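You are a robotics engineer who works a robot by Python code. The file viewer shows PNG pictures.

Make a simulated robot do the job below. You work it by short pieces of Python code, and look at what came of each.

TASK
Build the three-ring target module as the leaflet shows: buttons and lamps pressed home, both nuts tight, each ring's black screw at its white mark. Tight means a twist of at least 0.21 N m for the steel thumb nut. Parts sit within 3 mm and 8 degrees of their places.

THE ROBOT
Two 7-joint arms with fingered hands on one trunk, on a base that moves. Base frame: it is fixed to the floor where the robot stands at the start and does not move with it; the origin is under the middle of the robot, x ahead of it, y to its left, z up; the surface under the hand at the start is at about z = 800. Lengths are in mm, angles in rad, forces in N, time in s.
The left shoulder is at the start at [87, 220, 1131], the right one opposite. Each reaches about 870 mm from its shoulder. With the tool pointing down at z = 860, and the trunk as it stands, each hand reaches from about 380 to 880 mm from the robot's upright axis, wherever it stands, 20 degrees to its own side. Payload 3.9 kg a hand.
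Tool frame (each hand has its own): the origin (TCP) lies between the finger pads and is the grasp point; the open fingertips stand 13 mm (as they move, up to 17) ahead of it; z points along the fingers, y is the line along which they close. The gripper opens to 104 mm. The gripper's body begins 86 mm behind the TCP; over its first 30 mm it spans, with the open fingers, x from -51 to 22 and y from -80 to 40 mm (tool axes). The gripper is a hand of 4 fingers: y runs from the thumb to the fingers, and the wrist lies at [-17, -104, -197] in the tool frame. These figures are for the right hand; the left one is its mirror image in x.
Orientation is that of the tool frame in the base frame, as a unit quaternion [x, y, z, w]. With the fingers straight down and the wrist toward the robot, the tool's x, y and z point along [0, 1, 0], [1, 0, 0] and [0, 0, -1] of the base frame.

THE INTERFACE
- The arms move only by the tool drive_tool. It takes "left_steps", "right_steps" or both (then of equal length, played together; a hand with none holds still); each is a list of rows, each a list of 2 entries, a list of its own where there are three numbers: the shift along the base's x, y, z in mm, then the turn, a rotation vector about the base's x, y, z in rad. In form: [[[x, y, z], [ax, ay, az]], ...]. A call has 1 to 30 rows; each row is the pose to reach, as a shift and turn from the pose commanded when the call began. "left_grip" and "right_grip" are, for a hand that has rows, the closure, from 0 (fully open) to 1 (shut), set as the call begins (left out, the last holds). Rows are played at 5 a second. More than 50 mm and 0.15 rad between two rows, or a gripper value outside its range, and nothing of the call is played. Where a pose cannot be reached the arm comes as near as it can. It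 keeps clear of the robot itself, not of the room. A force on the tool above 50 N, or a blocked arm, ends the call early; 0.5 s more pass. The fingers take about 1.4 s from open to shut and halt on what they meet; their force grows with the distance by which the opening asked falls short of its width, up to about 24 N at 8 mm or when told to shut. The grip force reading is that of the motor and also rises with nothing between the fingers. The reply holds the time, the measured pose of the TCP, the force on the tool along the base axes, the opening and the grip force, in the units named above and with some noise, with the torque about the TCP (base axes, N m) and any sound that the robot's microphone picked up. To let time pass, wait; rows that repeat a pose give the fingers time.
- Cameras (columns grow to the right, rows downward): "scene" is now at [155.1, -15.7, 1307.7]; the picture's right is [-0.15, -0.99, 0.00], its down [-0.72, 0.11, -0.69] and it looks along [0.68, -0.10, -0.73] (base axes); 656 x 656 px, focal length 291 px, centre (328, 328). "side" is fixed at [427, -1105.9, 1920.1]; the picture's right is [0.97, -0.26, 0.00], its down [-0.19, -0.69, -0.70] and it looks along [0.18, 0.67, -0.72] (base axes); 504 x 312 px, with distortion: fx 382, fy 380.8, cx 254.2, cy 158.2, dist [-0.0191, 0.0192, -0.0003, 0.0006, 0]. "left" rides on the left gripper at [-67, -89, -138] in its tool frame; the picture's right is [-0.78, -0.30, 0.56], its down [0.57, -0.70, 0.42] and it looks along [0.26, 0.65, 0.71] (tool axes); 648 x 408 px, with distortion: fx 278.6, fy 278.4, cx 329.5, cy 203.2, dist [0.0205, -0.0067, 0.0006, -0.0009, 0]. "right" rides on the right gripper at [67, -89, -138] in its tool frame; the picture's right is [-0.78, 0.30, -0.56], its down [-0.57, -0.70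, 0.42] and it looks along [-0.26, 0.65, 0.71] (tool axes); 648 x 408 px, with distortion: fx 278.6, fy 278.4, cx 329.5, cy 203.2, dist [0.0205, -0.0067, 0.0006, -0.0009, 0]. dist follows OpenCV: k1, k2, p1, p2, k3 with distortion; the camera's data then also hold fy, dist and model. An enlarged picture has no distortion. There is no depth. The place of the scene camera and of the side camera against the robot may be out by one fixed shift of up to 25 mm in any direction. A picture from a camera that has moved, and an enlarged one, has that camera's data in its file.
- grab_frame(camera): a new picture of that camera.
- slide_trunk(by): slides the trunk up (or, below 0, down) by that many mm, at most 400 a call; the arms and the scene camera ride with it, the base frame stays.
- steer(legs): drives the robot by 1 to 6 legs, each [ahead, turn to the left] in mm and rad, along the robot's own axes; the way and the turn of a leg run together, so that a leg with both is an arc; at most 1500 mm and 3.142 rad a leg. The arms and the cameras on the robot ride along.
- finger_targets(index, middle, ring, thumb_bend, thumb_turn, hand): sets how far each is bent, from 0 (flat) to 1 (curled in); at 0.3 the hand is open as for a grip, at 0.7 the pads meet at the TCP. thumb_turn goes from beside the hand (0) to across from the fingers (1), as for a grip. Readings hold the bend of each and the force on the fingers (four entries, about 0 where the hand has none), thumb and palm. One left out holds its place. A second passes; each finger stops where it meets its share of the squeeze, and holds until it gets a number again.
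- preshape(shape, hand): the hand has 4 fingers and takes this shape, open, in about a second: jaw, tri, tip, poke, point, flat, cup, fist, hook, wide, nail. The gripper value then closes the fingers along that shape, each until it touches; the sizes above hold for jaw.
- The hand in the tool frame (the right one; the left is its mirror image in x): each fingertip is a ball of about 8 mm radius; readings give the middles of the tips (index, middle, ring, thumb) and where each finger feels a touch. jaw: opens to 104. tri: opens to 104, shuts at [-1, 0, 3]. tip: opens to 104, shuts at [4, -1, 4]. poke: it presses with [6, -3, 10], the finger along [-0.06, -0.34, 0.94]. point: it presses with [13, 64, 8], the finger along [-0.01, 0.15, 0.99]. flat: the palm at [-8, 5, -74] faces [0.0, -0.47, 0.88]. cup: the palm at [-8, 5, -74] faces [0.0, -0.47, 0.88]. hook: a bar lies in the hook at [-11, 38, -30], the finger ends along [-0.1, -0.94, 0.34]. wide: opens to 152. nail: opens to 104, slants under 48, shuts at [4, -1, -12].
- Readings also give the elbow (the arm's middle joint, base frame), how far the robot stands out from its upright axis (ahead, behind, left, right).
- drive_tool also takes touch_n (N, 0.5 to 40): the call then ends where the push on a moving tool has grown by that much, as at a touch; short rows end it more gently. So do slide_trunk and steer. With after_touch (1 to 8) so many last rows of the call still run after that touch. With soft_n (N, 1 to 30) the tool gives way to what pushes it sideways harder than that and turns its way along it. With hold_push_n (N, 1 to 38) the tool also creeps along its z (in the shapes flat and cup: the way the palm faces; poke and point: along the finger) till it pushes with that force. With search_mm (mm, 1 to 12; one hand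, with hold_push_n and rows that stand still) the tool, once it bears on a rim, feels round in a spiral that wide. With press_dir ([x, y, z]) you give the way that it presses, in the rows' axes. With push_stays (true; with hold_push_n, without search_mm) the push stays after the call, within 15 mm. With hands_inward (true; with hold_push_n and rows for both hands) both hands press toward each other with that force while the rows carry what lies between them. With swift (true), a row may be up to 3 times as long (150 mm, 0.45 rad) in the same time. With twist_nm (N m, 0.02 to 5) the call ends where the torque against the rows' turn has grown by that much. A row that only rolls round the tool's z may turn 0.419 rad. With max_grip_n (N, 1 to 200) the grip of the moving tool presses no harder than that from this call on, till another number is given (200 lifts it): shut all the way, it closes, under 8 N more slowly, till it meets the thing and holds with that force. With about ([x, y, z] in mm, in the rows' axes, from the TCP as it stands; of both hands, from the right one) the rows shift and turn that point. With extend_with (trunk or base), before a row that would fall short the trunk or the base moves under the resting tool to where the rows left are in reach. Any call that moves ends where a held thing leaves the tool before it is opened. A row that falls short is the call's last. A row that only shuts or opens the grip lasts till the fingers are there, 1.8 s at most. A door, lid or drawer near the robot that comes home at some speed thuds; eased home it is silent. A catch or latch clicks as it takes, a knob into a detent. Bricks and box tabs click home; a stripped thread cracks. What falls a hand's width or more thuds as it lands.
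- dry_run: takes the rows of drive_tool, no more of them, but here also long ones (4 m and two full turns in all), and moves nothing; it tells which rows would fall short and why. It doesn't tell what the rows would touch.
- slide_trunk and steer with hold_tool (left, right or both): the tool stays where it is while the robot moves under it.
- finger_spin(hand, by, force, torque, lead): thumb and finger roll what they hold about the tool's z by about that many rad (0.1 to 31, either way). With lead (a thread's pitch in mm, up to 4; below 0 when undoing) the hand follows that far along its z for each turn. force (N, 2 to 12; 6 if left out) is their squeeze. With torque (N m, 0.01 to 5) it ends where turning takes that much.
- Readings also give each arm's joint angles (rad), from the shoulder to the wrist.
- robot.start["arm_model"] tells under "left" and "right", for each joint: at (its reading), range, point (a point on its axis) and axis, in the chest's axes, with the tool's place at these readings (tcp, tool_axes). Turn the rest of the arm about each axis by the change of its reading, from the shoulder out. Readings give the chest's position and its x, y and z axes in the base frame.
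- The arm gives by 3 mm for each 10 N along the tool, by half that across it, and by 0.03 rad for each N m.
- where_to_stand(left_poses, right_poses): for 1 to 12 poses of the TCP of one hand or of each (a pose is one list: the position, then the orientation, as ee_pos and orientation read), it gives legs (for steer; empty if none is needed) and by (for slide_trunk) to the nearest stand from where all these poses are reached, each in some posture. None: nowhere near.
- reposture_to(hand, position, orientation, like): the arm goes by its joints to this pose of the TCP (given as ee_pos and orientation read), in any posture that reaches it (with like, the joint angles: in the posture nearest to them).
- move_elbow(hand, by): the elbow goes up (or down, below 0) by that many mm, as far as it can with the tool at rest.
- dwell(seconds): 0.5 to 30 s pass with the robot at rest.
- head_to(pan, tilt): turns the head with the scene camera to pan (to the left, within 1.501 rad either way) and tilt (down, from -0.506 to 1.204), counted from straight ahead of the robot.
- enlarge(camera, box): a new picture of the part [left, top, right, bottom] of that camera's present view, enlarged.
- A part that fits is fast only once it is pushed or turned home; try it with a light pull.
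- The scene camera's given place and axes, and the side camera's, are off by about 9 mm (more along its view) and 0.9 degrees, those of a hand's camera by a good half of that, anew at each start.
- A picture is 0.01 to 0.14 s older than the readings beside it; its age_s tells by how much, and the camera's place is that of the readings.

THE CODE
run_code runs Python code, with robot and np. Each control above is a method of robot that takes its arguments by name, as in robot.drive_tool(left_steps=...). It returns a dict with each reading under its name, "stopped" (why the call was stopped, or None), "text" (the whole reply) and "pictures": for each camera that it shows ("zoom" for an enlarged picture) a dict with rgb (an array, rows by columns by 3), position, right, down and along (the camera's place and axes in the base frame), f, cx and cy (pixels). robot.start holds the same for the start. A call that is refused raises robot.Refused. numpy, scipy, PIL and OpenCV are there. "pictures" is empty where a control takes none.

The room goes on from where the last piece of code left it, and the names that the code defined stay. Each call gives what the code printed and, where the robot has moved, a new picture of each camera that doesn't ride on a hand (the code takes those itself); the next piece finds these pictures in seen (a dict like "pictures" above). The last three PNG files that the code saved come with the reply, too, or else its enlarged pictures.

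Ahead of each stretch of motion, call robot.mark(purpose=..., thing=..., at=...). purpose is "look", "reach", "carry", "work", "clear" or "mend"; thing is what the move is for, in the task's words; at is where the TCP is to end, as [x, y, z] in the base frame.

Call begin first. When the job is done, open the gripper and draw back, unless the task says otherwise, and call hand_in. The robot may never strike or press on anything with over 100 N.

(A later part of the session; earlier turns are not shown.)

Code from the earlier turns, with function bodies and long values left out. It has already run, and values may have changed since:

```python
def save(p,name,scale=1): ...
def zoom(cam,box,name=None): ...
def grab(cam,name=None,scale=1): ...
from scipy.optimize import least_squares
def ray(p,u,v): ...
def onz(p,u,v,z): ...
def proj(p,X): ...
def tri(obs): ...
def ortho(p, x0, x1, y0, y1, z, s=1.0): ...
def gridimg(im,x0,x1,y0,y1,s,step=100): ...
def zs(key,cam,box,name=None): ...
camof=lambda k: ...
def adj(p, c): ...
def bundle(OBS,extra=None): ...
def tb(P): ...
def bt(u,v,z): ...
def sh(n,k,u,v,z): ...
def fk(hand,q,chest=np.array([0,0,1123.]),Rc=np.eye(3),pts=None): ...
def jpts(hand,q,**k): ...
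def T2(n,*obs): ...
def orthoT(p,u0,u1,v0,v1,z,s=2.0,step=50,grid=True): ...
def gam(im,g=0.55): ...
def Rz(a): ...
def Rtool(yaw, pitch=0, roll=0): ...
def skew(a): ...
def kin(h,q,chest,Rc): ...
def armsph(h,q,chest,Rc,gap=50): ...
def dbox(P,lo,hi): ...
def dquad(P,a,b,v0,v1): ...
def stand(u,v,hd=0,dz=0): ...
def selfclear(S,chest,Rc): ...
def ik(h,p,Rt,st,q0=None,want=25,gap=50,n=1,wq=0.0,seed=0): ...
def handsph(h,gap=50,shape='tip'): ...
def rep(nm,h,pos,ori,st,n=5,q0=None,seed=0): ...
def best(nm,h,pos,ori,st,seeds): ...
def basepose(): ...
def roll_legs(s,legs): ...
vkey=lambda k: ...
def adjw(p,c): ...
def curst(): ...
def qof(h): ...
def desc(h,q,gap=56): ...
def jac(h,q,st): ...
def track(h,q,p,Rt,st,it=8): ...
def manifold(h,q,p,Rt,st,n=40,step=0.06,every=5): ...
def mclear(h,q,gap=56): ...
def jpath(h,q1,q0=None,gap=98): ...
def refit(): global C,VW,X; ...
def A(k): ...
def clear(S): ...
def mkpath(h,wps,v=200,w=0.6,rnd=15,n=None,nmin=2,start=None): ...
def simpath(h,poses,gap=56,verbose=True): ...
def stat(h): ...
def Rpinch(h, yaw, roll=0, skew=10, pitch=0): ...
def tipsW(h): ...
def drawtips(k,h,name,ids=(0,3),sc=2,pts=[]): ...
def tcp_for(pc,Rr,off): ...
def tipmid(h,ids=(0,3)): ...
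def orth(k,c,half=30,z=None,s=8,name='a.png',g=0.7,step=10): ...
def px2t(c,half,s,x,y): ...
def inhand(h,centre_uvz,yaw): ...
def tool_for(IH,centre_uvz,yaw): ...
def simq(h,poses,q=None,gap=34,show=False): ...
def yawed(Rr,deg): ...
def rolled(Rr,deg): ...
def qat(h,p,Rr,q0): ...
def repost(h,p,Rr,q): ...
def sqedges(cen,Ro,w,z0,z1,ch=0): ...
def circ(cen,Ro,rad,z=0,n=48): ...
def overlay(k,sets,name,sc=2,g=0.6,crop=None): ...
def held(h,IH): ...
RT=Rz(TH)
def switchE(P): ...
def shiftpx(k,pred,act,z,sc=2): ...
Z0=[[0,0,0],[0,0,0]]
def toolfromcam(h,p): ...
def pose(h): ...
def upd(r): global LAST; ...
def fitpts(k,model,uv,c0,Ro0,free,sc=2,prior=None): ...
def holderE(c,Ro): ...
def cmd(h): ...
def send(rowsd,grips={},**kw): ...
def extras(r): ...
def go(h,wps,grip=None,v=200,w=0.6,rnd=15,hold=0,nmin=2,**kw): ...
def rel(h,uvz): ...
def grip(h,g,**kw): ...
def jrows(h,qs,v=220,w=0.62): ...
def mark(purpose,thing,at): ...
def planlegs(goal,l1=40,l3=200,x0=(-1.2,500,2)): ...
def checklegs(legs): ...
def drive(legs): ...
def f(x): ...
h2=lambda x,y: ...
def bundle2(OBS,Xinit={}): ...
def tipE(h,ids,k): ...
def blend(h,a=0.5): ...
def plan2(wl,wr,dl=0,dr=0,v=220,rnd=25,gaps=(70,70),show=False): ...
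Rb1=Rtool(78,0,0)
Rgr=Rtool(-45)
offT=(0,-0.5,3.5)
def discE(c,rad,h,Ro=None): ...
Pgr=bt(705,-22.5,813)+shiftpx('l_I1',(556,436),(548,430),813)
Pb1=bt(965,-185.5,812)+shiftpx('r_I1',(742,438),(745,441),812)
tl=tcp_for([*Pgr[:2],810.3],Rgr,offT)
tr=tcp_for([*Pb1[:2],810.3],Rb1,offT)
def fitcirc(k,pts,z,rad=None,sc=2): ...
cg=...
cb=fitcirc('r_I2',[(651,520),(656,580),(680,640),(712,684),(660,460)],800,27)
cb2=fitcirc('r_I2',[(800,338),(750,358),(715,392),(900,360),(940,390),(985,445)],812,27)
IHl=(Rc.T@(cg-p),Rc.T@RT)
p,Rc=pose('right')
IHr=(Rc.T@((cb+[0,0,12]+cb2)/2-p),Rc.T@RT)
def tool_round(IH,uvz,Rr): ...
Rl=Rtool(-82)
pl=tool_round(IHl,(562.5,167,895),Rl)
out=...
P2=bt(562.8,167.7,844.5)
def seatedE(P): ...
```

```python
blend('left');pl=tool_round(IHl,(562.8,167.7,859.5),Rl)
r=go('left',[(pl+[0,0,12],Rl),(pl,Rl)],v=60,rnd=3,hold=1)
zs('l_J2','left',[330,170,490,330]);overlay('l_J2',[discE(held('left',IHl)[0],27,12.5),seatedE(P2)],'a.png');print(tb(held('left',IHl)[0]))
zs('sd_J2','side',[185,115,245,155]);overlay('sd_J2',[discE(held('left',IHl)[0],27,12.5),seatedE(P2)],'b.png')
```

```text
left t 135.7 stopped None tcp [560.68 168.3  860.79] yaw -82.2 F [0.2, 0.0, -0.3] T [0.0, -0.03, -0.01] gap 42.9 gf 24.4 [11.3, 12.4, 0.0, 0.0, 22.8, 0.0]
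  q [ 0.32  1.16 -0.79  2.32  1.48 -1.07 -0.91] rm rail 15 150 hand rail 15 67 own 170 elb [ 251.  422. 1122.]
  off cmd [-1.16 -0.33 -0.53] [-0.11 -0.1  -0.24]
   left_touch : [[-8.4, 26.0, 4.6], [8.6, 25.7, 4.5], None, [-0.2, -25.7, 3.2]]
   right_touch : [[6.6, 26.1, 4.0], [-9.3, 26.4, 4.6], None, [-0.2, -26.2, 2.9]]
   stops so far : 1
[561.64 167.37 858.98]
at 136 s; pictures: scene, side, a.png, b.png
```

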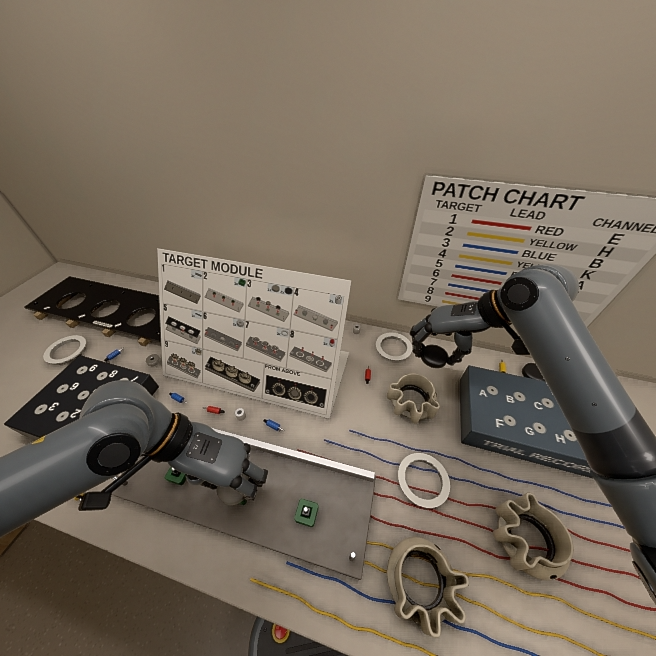

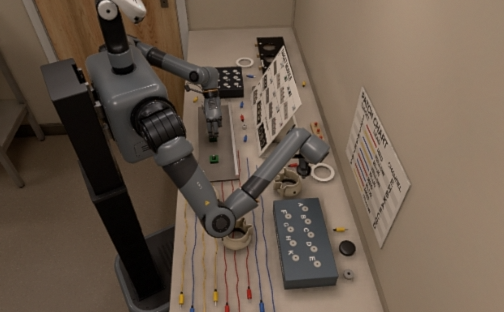

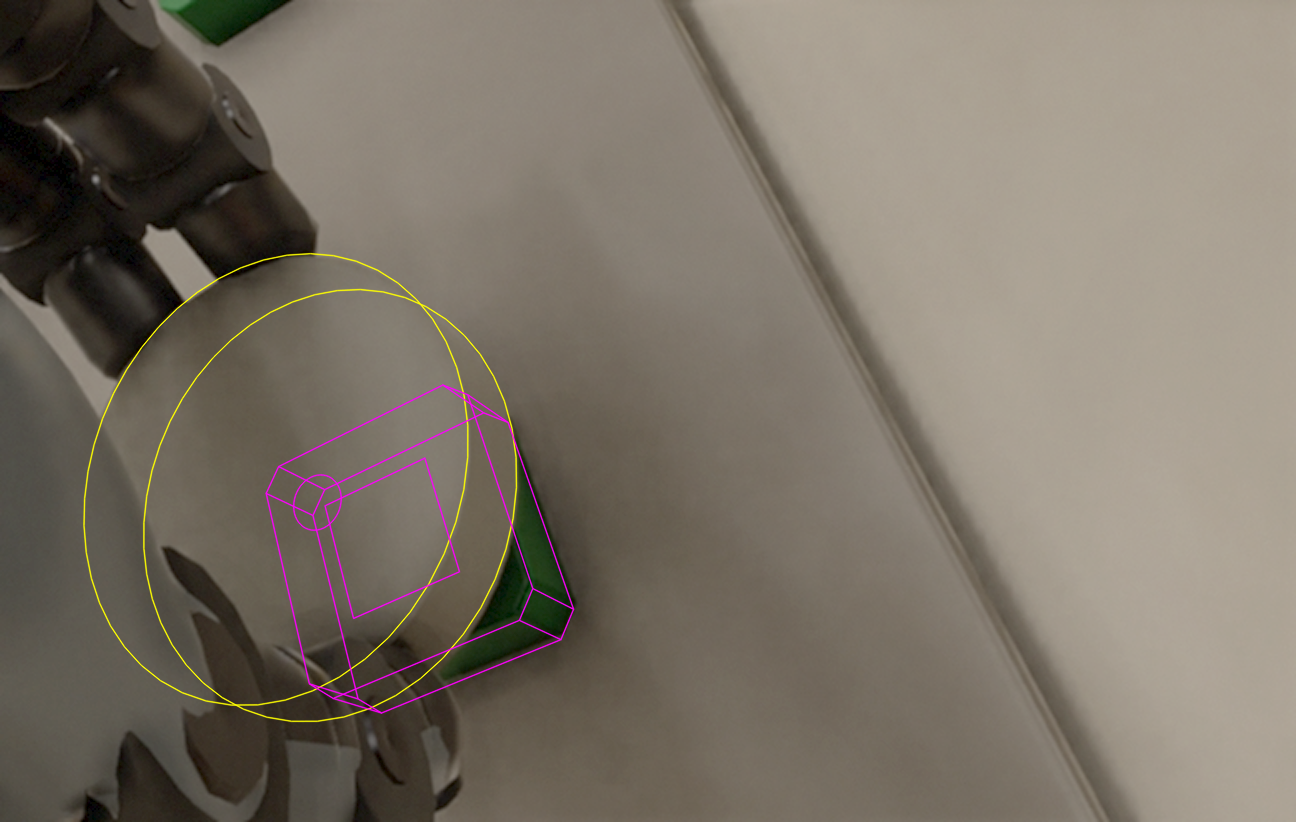

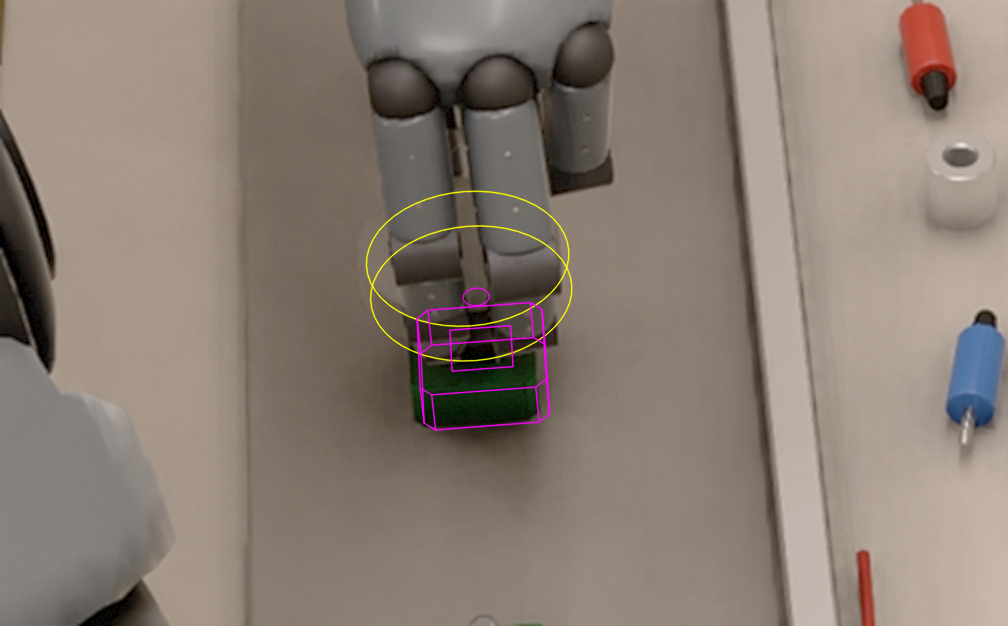

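```python
mark('work','grey button',rel('left',(1.1,0.3,-12)))
r=go('left',[(rel('left',(1.1,0.3,0)),None),(rel('left',(1.1,0.3,-14)),None)],v=10,rnd=0,touch_n=4)
print(tb(held('left',IHl)[0]),r['left_ee_pos'])
```

```text
left t 137.3 stopped stopped in row 6 (left hand): the force on the tool changed by as much as was asked; the commanded pose now lies on the row's line, as far along as the tool got tcp [562.06 167.07 856.98] yaw -82.3 F [-1.5, -1.6, 0.9] T [0.06, 0.01, 0.01] gap 42.6 gf 23.8 [11.3, 14.0, 0.0, 0.0, 23.8, 0.1]
  q [ 0.32  1.15 -0.8   2.31  1.47 -1.07 -0.91] rm rail 15 146 hand rail 15 63 own 170 elb [ 252.  421. 1118.]
   left_touch : [[-8.1, 25.5, 3.9], [9.9, 26.2, 4.1], None, [2.1, -25.8, 2.8]]
   right_touch : [[7.1, 26.6, 4.0], [-10.2, 26.6, 5.0], None, [-1.4, -25.6, 2.8]]
   stops so far : 1
[563.03 166.14 855.16] [582.3, 81.2, 858.2]
at 137 s; pictures: scene, side
```

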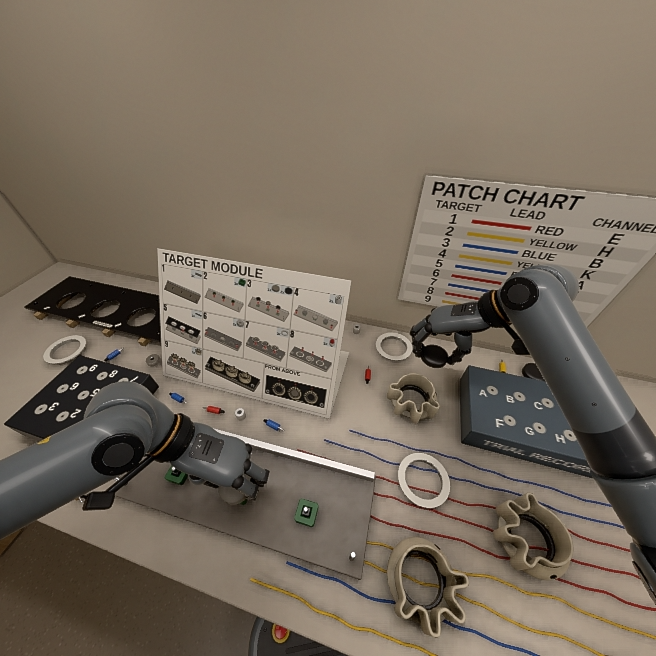

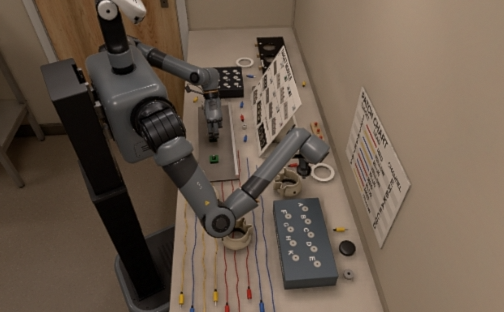

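```python
r=send({'left':[Z0]*3},hold_push_n=20,search_mm=3,press_dir=[0,0,-1])
print(tb(held('left',IHl)[0]),r['left_ee_pos'])
zs('l_J3','left',[330,170,490,330]);overlay('l_J3',[discE(held('left',IHl)[0],27,12.5),seatedE(P2)],'a.png')
```

```text
left t 140.3 stopped stopped in row 3 (left hand): it sank and bears again, or is held from two sides; the commanded pose is now the measured one tcp [561.31 166.64 846.44] yaw -82.1 F [-2.3, 0.4, 3.9] T [-0.03, 0.0, -0.01] gap 42.7 gf 24.0 [12.3, 12.5, 0.0, 0.0, 23.3, 0.1]
  q [ 0.3   1.14 -0.81  2.29  1.47 -1.05 -0.94] rm rail 15 138 hand rail 15 57 own 171 elb [ 248.  419. 1115.]
   left_mean force : [-1.02, -0.71, 6.9]
   left_touch : [[-8.3, 25.0, 3.9], [9.7, 26.0, 4.7], None, [0.8, -27.3, 2.6]]
   right_touch : [[6.5, 25.5, 3.9], [-9.9, 26.1, 5.4], None, [-0.5, -25.0, 3.8]]
   the left tool went since the first touch : [-0.5, -0.8, -7.6]
   heard : snap
   stops so far : 1
[562.29 165.68 844.65] [581.3, 79.1, 849.3]
at 140 s; pictures: scene, side, a.png
```

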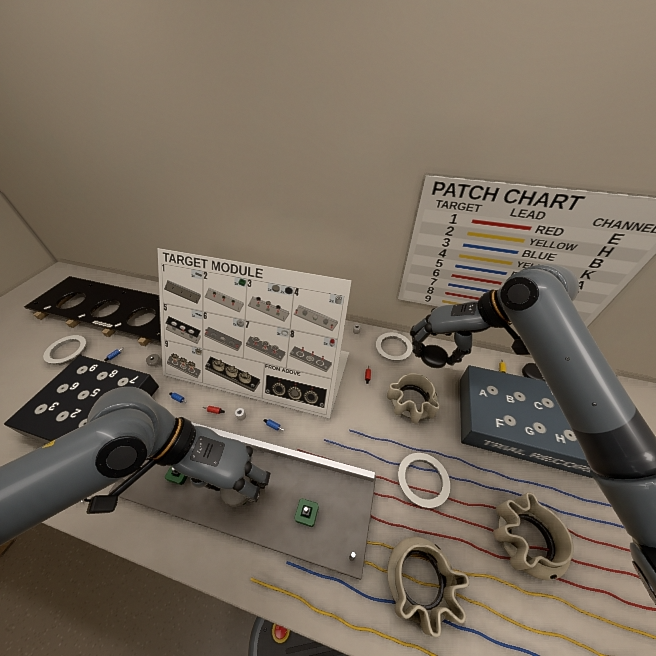

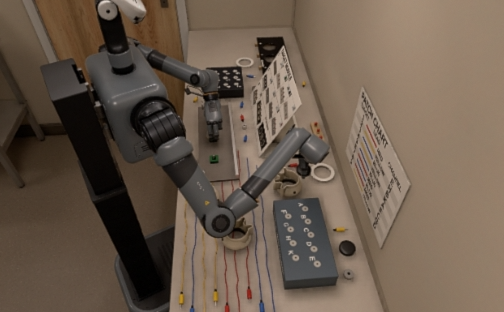

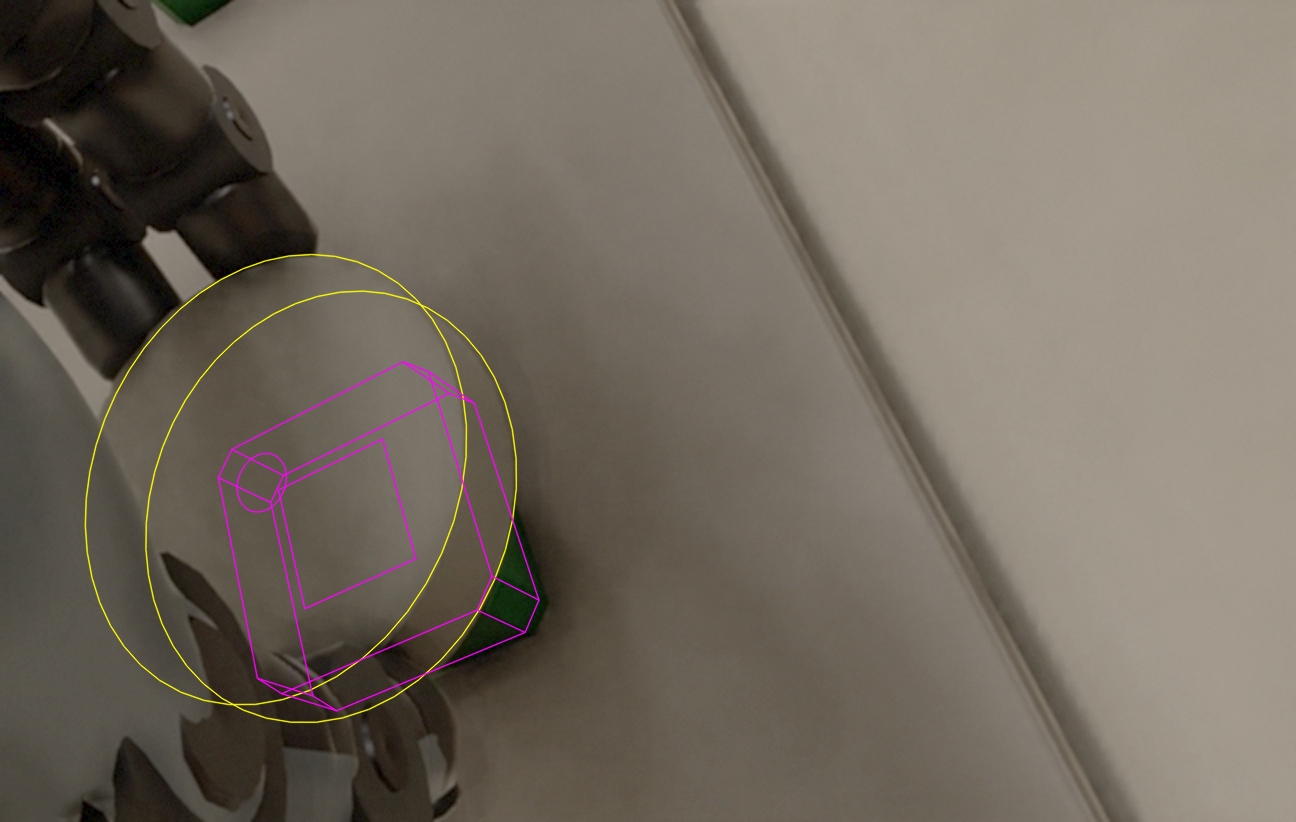

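```python
mark('clear','grey button',rel('left',(0,0,40)))
r=grip('left',0.4)
Rs1=Rtool(-50);offS=(1.5,0,3.5);p,_=cmd('left')
wps=[(p+[0,0,40],None),(bt(690,235,885),Rs1),(tcp_for(bt(701.5,237.5,850),Rs1,offS),Rs1)]
rows,ps=mkpath('left',wps,start=cmd('left'));print(simq('left',ps,gap=60))
mark('reach','spacer',bt(701,238,815))
r=go('left',wps,hold=1)
zs('l_K1','left',[280,160,480,360]);overlay('l_K1',[discE(bt(701.5,237.5,820.3),10,20)+[circ(bt(701.5,237.5,820.3),RT,5)],tipE('left',(0,1,3),'l_K1')],'a.png')
zs('sc_K1','scene',[185,435,295,545],'b.png')
```

```text
left t 142.6 stopped None tcp [561.32 166.73 846.62] yaw -82.1 F [0.3, 0.2, -0.7] T [-0.03, -0.03, 0.0] gap 61.8 gf 0.1 [0.0, 0.1, 0.0, 0.0, 0.0, 0.0]
  q [ 0.3   1.14 -0.81  2.29  1.47 -1.05 -0.94] rm rail 15 138 hand rail 15 57 own 170 elb [ 248.  419. 1115.]
  off cmd [0.01 0.1  0.18] [ 0.09 -0.02 -0.01]
   right_touch : [[7.2, 25.7, 3.6], [-10.0, 25.5, 5.0], None, [-0.3, -26.4, 4.7]]
   stops so far : 1
{'q': array([ 0.46,  0.97, -0.78,  1.96,  1.29, -0.96, -0.5 ]), 'emax': np.float64(0.0), 'clear': 29, 'own': 168, 'dq': np.float64(0.09)}
left t 145.0 stopped None tcp [701.57 236.29 852.88] yaw -50.0 F [0.0, -0.3, 1.4] T [0.0, 0.01, 0.01] gap 61.7 gf 0.0 [0.0, 0.1, 0.1, 0.1, 0.0, 0.0]
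  q [ 0.47  0.96 -0.77  1.96  1.3  -0.96 -0.5 ] rm leaf 15 123 hand leaf 15 29 own 215 elb [ 306.  407. 1093.]
  off cmd [ 1.22 -0.25 -0.62] [-0.19  0.03 -0.04]
   right_touch : [[7.4, 26.2, 4.7], [-10.6, 25.2, 4.5], None, [0.1, -26.2, 4.5]]
   stops so far : 1
at 145 s; pictures: scene, side, a.png, b.png
```

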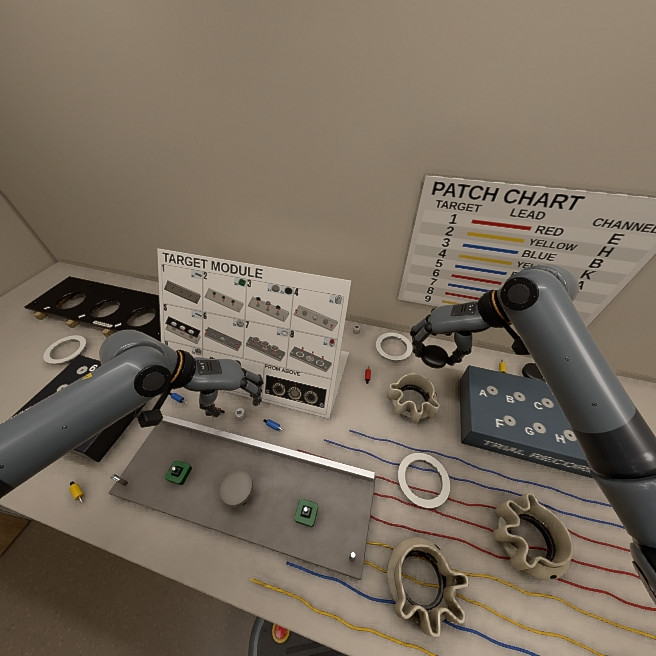

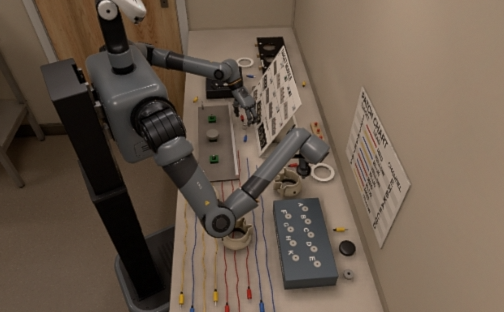

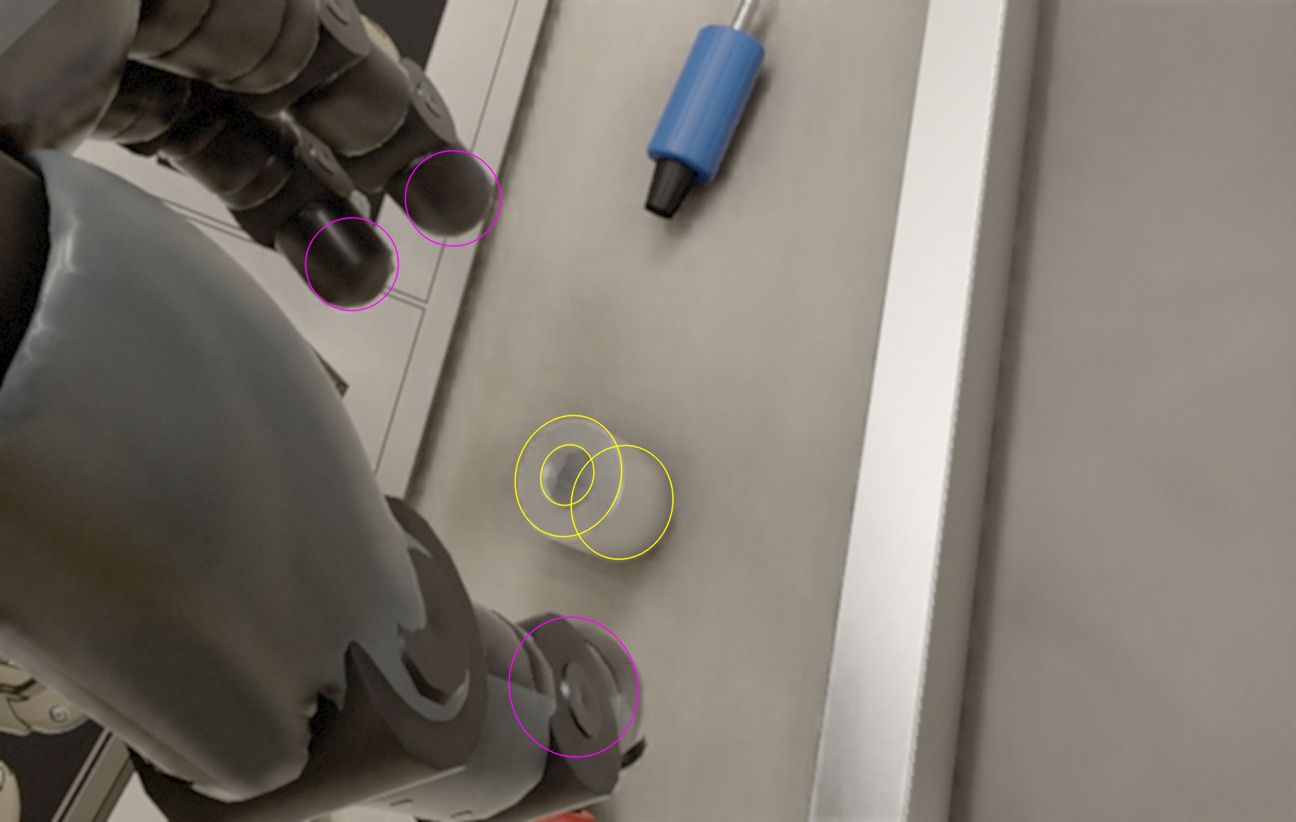

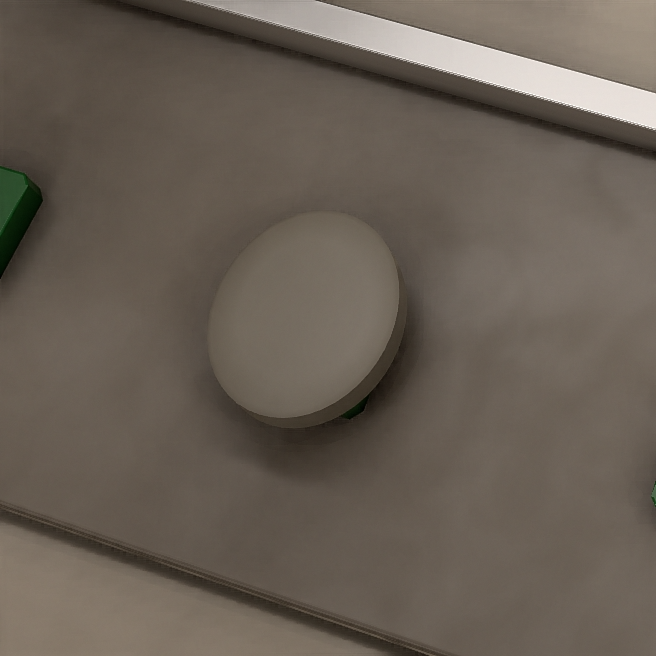

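```python
blend('left');t=tcp_for(bt(701.5,237.5,812.5),Rs1,offS)
r=go('left',[(t+[0,0,20],Rs1),(t,Rs1)],grip=0.68,v=25,rnd=2,touch_n=3);print(tb(tipsW('left')),r['left_fingertips'])
if r['stopped'] is None:
    r=grip('left',1.0,max_grip_n=14);print(r['left_fingertips'])
zs('l_K2','left',[290,170,430,310]);c=bt(701.5,237.5,820.3);overlay('l_K2',[discE(c,10,20)+[circ(c,RT,5)],tipE('left',(0,1,3),'l_K2')],'a.png')
```

```text
left t 147.4 stopped None tcp [700.01 235.43 815.38] yaw -50.1 F [0.0, -0.5, 0.4] T [0.01, -0.01, -0.05] gap 31.6 gf 0.0 [0.1, 0.0, 0.1, 0.0, 0.0, 0.1]
  q [ 0.44  0.92 -0.81  1.88  1.27 -0.92 -0.56] rm rail 15 95 hand leaf 15 11 own 208 elb [ 306.  398. 1079.]
  off cmd [-0.34 -1.11 -0.62] [-0.17  0.08 -0.12]
   right_touch : [[6.4, 26.0, 4.8], [-9.7, 27.3, 5.4], None, [-1.2, -26.0, 3.2]]
   stops so far : 1
[[708.18 210.97 811.76]
 [724.35 224.22 811.4 ]
 [718.2  260.53 869.29]
 [684.69 254.54 812.44]] [[-9.4, 24.0, 3.7], [11.5, 24.2, 4.0], [29.9, -7.5, -54.0], [0.5, -24.5, 2.9]]
left t 148.7 stopped None tcp [700.04 235.45 815.4 ] yaw -50.1 F [-0.5, -0.3, -0.2] T [0.03, 0.0, 0.02] gap 11.0 gf 13.9 [5.5, 4.8, 0.0, 0.0, 9.8, 0.1]
  q [ 0.44  0.92 -0.81  1.88  1.27 -0.92 -0.56] rm rail 15 95 hand leaf 15 11 own 208 elb [ 306.  398. 1079.]
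  off cmd [-0.32 -1.09 -0.6 ] [-0.17  0.07 -0.12]
   left_touch : [[-4.7, 7.2, 4.4], [8.1, 9.3, 2.6], None, [1.0, -9.2, 3.5]]
   right_touch : [[7.2, 25.9, 3.8], [-9.8, 27.2, 4.9], None, [-1.1, -26.7, 2.5]]
   stops so far : 1
[[-8.0, 11.6, 4.0], [11.5, 13.6, 2.3], [29.9, -7.6, -57.1], [0.2, -14.7, 3.3]]
at 149 s; pictures: scene, side, a.png
```

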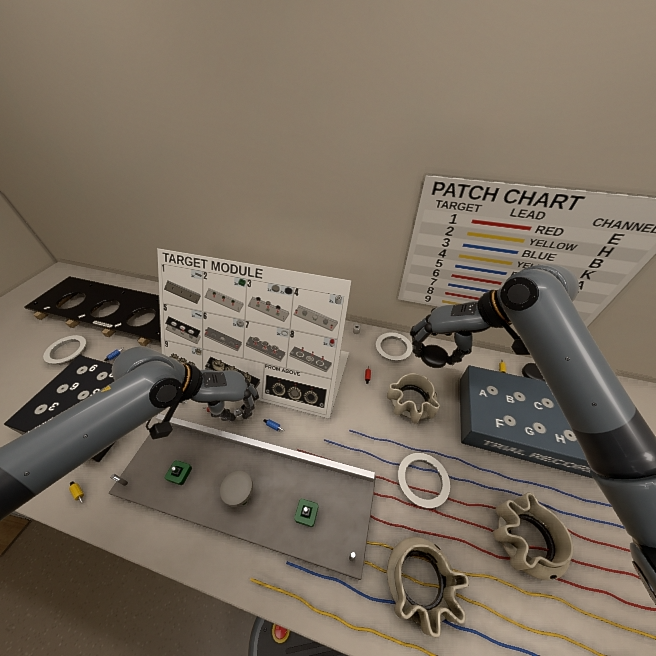

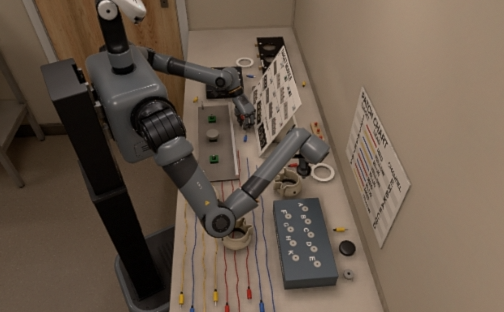

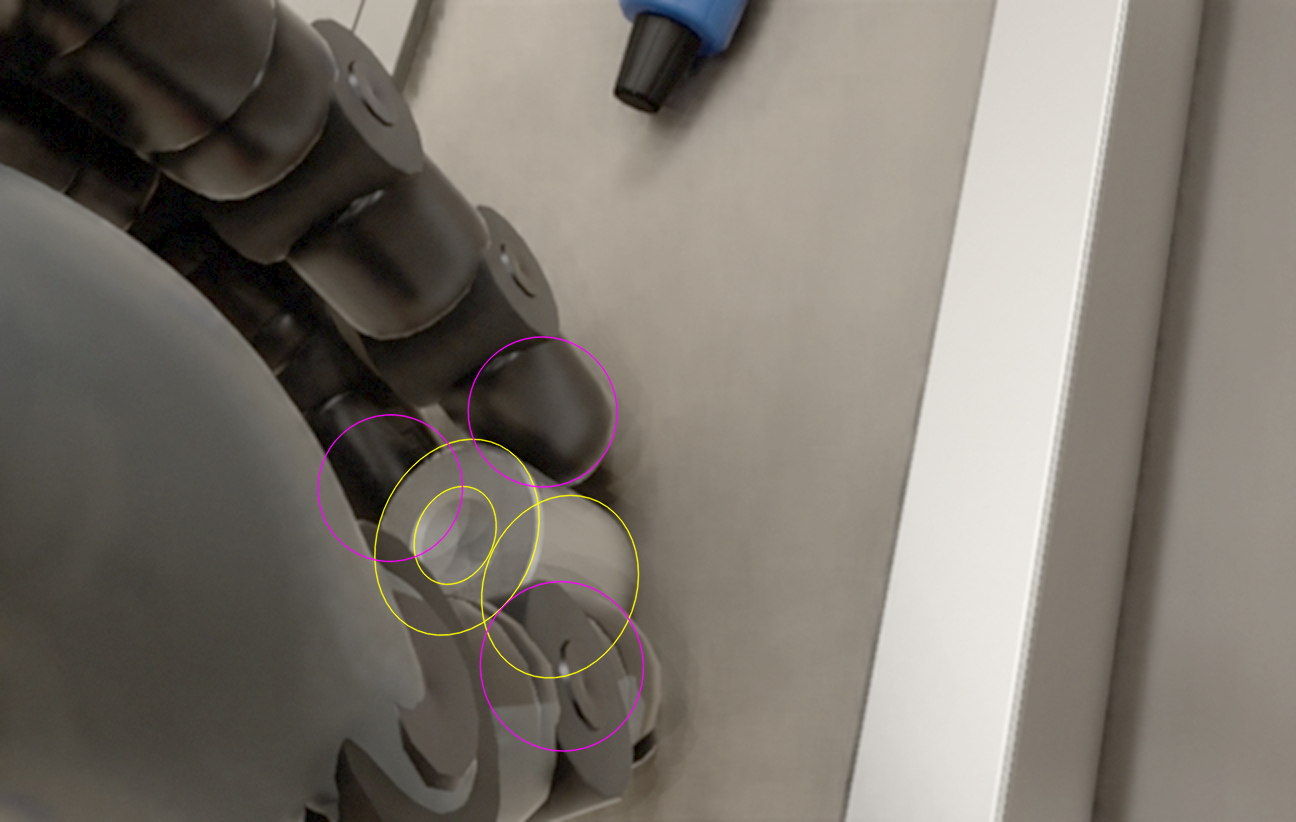

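```python
p,Rc=pose('left');c=bt(701.5,237.5,820.3)+shiftpx('l_K2',(455,535),(453,537),820.3);IHl=(Rc.T@(c-p),Rc.T@RT);print(IHl[0])
P1=bt(563.3,291.3,844.5)
Rr1=Rtool(72);pr=tool_round(IHr,(563.3,291.3,895),Rr1)
wl=[(cmd('left')[0]+bt(-8,0,70),None),(bt(590,520,925),Rtool(-25))]
wr=[(bt(680,60,920),Rr1),(pr,Rr1)]
out,dm,res=plan2(wl,wr,dr=4,gaps=(20,54));dr=robot.dry_run(left_steps=out['left'],right_steps=out['right'])['text'];print(dr)
if dm>35 and dr.startswith('every'):
    mark('carry','black button',bt(563,291,850))
    r=send(out)
    zs('r_L1','right',[130,160,350,380]);overlay('r_L1',[discE(held('right',IHr)[0],27,12),seatedE(P1)],'a.png')
```

```text
[ 2.71 -0.69 -4.91]
rows 20 arms apart 141
left {'q': array([ 0.1 ,  1.45, -0.25,  1.74,  1.88, -0.93, -0.8 ]), 'emax': np.float64(0.0), 'clear': 20, 'own': 212, 'dq': np.float64(0.08)}
right {'q': array([ 0.35, -0.16, -1.07,  1.68, -0.01, -1.36,  0.39]), 'emax': np.float64(0.0), 'clear': 41, 'own': -10, 'dq': np.float64(0.13)}
every row is in reach
left fingertips at the last pose, as now bent (base frame): [[669.0, 412.0, 922.0], [681.0, 426.0, 923.0], [674.0, 454.0, 982.0], [651.0, 433.0, 923.0]]
right fingertips at the last pose, as now bent (base frame): [[603.0, 234.0, 892.0], [622.0, 226.0, 892.0], [623.0, 185.0, 960.0], [586.0, 175.0, 893.0]]
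left t 153.2 stopped None tcp [590.04 522.66 925.97] yaw -25.2 F [0.6, 0.2, -0.2] T [0.02, 0.0, 0.02] gap 11.7 gf 14.3 [7.1, 8.3, 0.0, 0.0, 13.8, 0.0]
  q [ 0.1   1.44 -0.24  1.73  1.87 -0.95 -0.81] rm box 15 181 hand box 10 79 own 266 elb [ 191.  434. 1198.]
  off cmd [0.04 2.66 0.97] [ 0.27  0.24 -0.19]
right t 153.2 stopped None tcp [562.34 290.06 897.39] yaw 72.1 F [-0.4, 0.8, 0.2] T [-0.02, -0.02, -0.01] gap 41.2 gf 23.8 [11.6, 11.9, 0.1, 0.0, 22.6, 0.0]
  q [ 0.62  0.03 -1.21  1.73  0.21 -1.32  0.68] rm r1 3 92 hand rail 13 98 own 57 elb [ 594. -147. 1007.]
  off cmd [ 0.94 -2.03 -0.26] [-0.19  0.03  0.09]
   left_touch : [[-4.7, 7.6, 4.1], [9.9, 9.0, 3.6], None, [0.4, -8.8, 2.2]]
   right_touch : [[7.6, 25.8, 4.4], [-10.8, 27.4, 5.2], None, [-0.5, -26.0, 3.0]]
   stops so far : 1
at 153 s; pictures: scene, side, a.png
```

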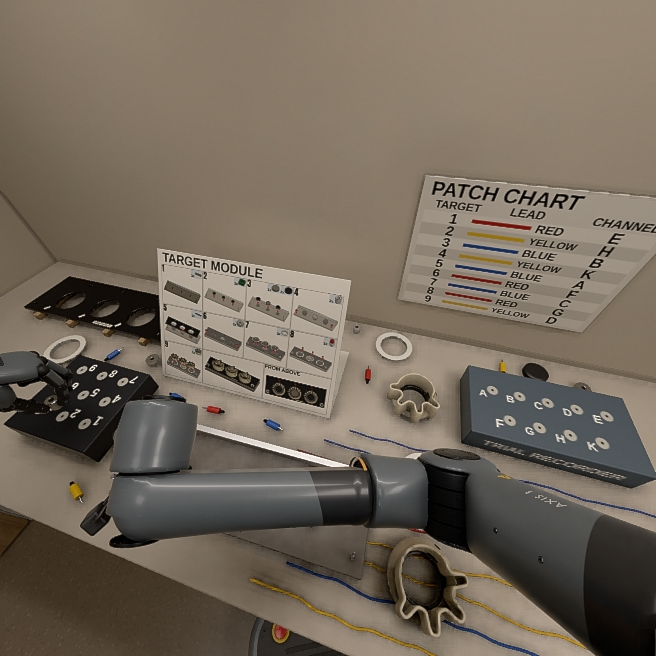

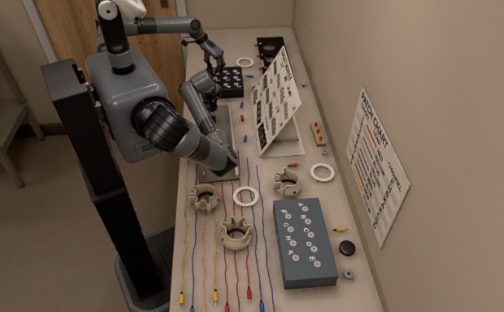

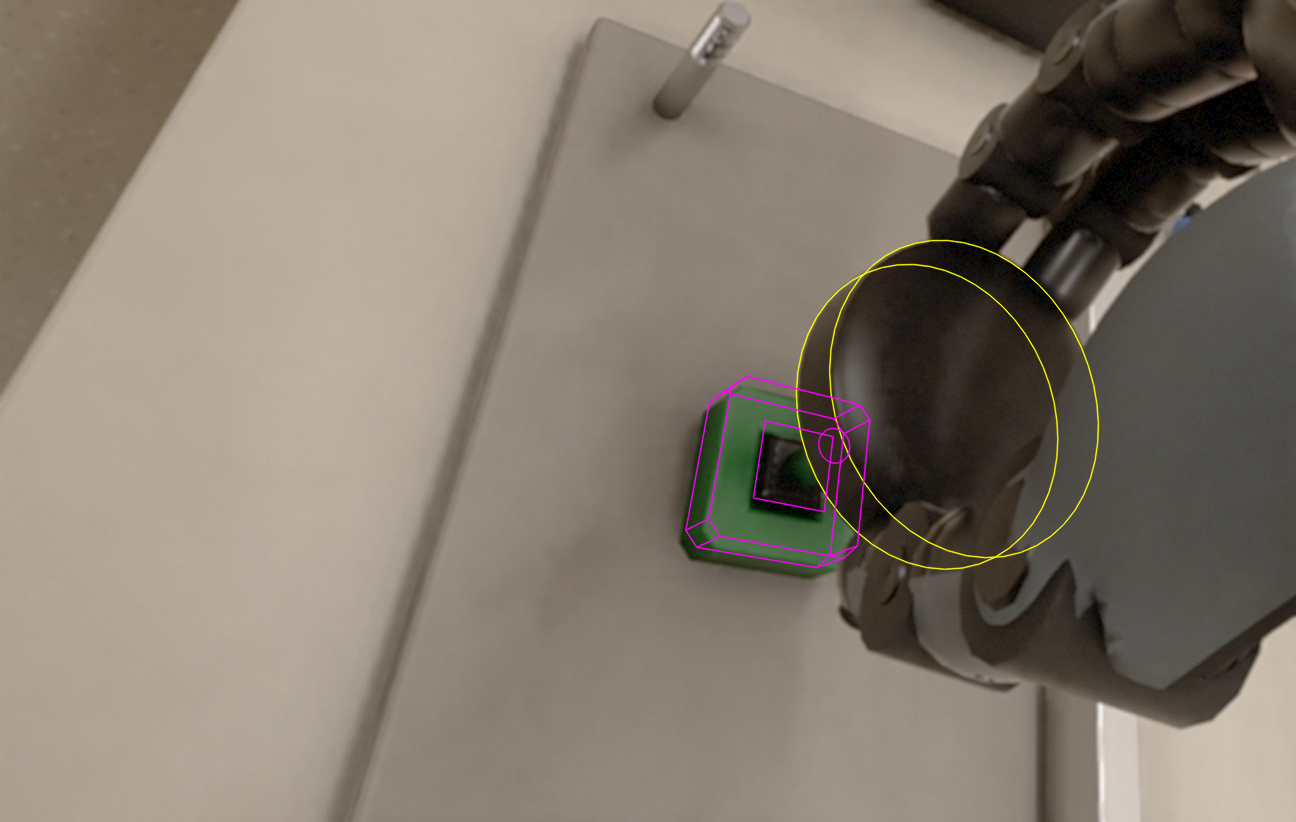

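```python
P1b=P1+shiftpx('r_L1',(697,547),(692,558),812.5);print(tb(P1b))
blend('right');pr=tool_round(IHr,[*tb(P1b)[:2],859.5],Rr1)
r=go('right',[(pr+[0,0,12],Rr1),(pr,Rr1)],v=60,rnd=3,hold=1)
zs('r_L2','right',[170,170,330,330]);overlay('r_L2',[discE(held('right',IHr)[0],27,12),seatedE(P1b)],'a.png');print(tb(held('right',IHr)[0]))
```

```text
[562.65 288.98 844.5 ]
right t 154.7 stopped None tcp [559.56 290.7  861.62] yaw 72.0 F [0.0, 0.3, -0.1] T [-0.02, -0.01, -0.02] gap 41.2 gf 24.1 [11.6, 11.9, 0.0, 0.0, 22.6, 0.1]
  q [ 0.58  0.04 -1.25  1.67  0.17 -1.24  0.69] rm r1 4 83 hand rail 15 68 own 53 elb [ 587. -154. 1000.]
  off cmd [-1.19  0.93 -0.53] [-0.11 -0.01  0.02]
   left_touch : [[-3.5, 6.8, 3.5], [8.6, 9.7, 3.2], None, [0.3, -9.2, 2.3]]
   right_touch : [[7.2, 25.9, 3.3], [-9.6, 27.4, 5.8], None, [-1.3, -25.8, 4.0]]
   stops so far : 1
[561.46 289.91 858.97]
at 155 s; pictures: scene, side, a.png
```

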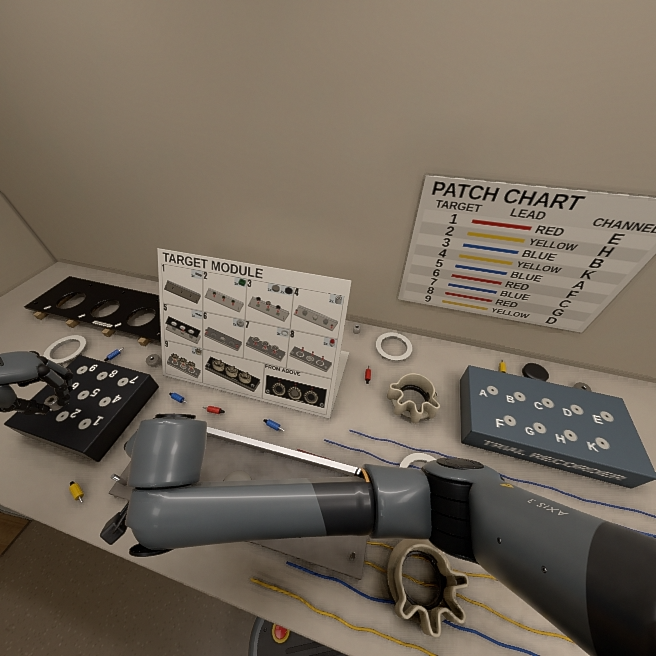

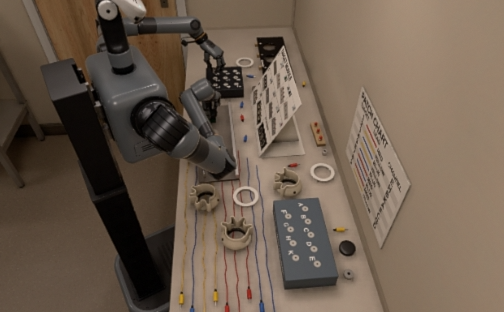

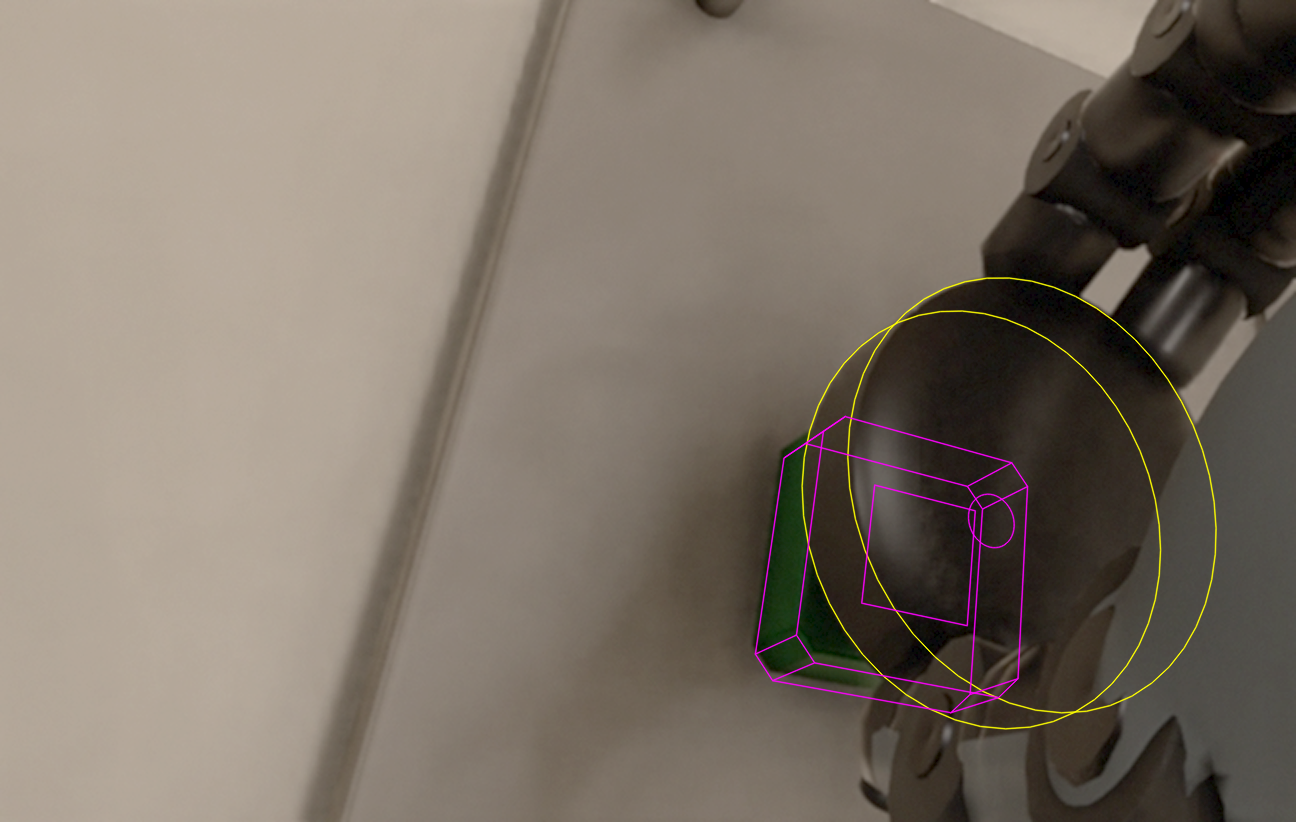

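```python
def pressbutton(h,IH,d,thing):
    mark('work',thing,rel(h,(d[0],d[1],-12)))
    r=go(h,[(rel(h,(d[0],d[1],0)),None),(rel(h,(d[0],d[1],-14)),None)],v=10,rnd=0,touch_n=4);z=held(h,IH)[0][2];print('touch at',z)
    r=send({h:[Z0]*3},hold_push_n=20,press_dir=[0,0,-1],**(dict(search_mm=3) if z>852.5 else {}))
    print(tb(held(h,IH)[0]));return r
r=pressbutton('right',IHr,(0.5,0.4),'black button')
zs('r_L3','right',[170,170,330,330]);overlay('r_L3',[discE(held('right',IHr)[0],27,12),seatedE(P1b)],'a.png')
```

```text
right t 156.5 stopped stopped in row 7 (right hand): the force on the tool changed by as much as was asked; the commanded pose now lies on the row's line, as far along as the tool got tcp [560.22 292.09 855.5 ] yaw 72.0 F [2.9, 0.3, -0.7] T [0.03, 0.01, 0.01] gap 41.1 gf 24.1 [11.4, 12.9, 0.0, 0.0, 22.2, 0.0]
  q [ 0.58  0.04 -1.26  1.66  0.16 -1.22  0.69] rm r1 4 81 hand rail 15 62 own 52 elb [ 586. -154.  999.]
   left_touch : [[-4.1, 6.9, 3.6], [9.3, 8.8, 2.9], None, [0.2, -9.2, 3.3]]
   right_touch : [[7.4, 26.1, 5.1], [-10.0, 27.3, 5.0], None, [-0.8, -26.0, 2.5]]
   stops so far : 1
touch at 852.8507882412862
right t 158.8 stopped stopped in row 3 (right hand): it sank and bears again, or is held from two sides; the commanded pose is now the measured one tcp [560.62 293.41 849.25] yaw 72.0 F [-0.7, -2.2, 4.8] T [-0.05, 0.0, -0.03] gap 41.0 gf 24.2 [11.1, 12.4, 0.1, 0.0, 25.4, 0.0]
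  q [ 0.57  0.03 -1.26  1.64  0.14 -1.19  0.7 ] rm r1 4 78 hand rail 15 55 own 50 elb [ 585. -156.  998.]
   left_touch : [[-3.1, 6.4, 4.0], [8.8, 9.3, 2.4], None, [0.4, -9.4, 3.6]]
   right_mean force : [2.59, -0.31, 7.02]
   right_touch : [[8.2, 24.8, 4.3], [-10.2, 25.8, 3.9], None, [-1.3, -27.6, 2.9]]
   the right tool went since the first touch : [0.4, 1.1, -1.1]
   heard : snap
   stops so far : 1
[562.55 292.63 846.61]
at 159 s; pictures: scene, side, a.png
```

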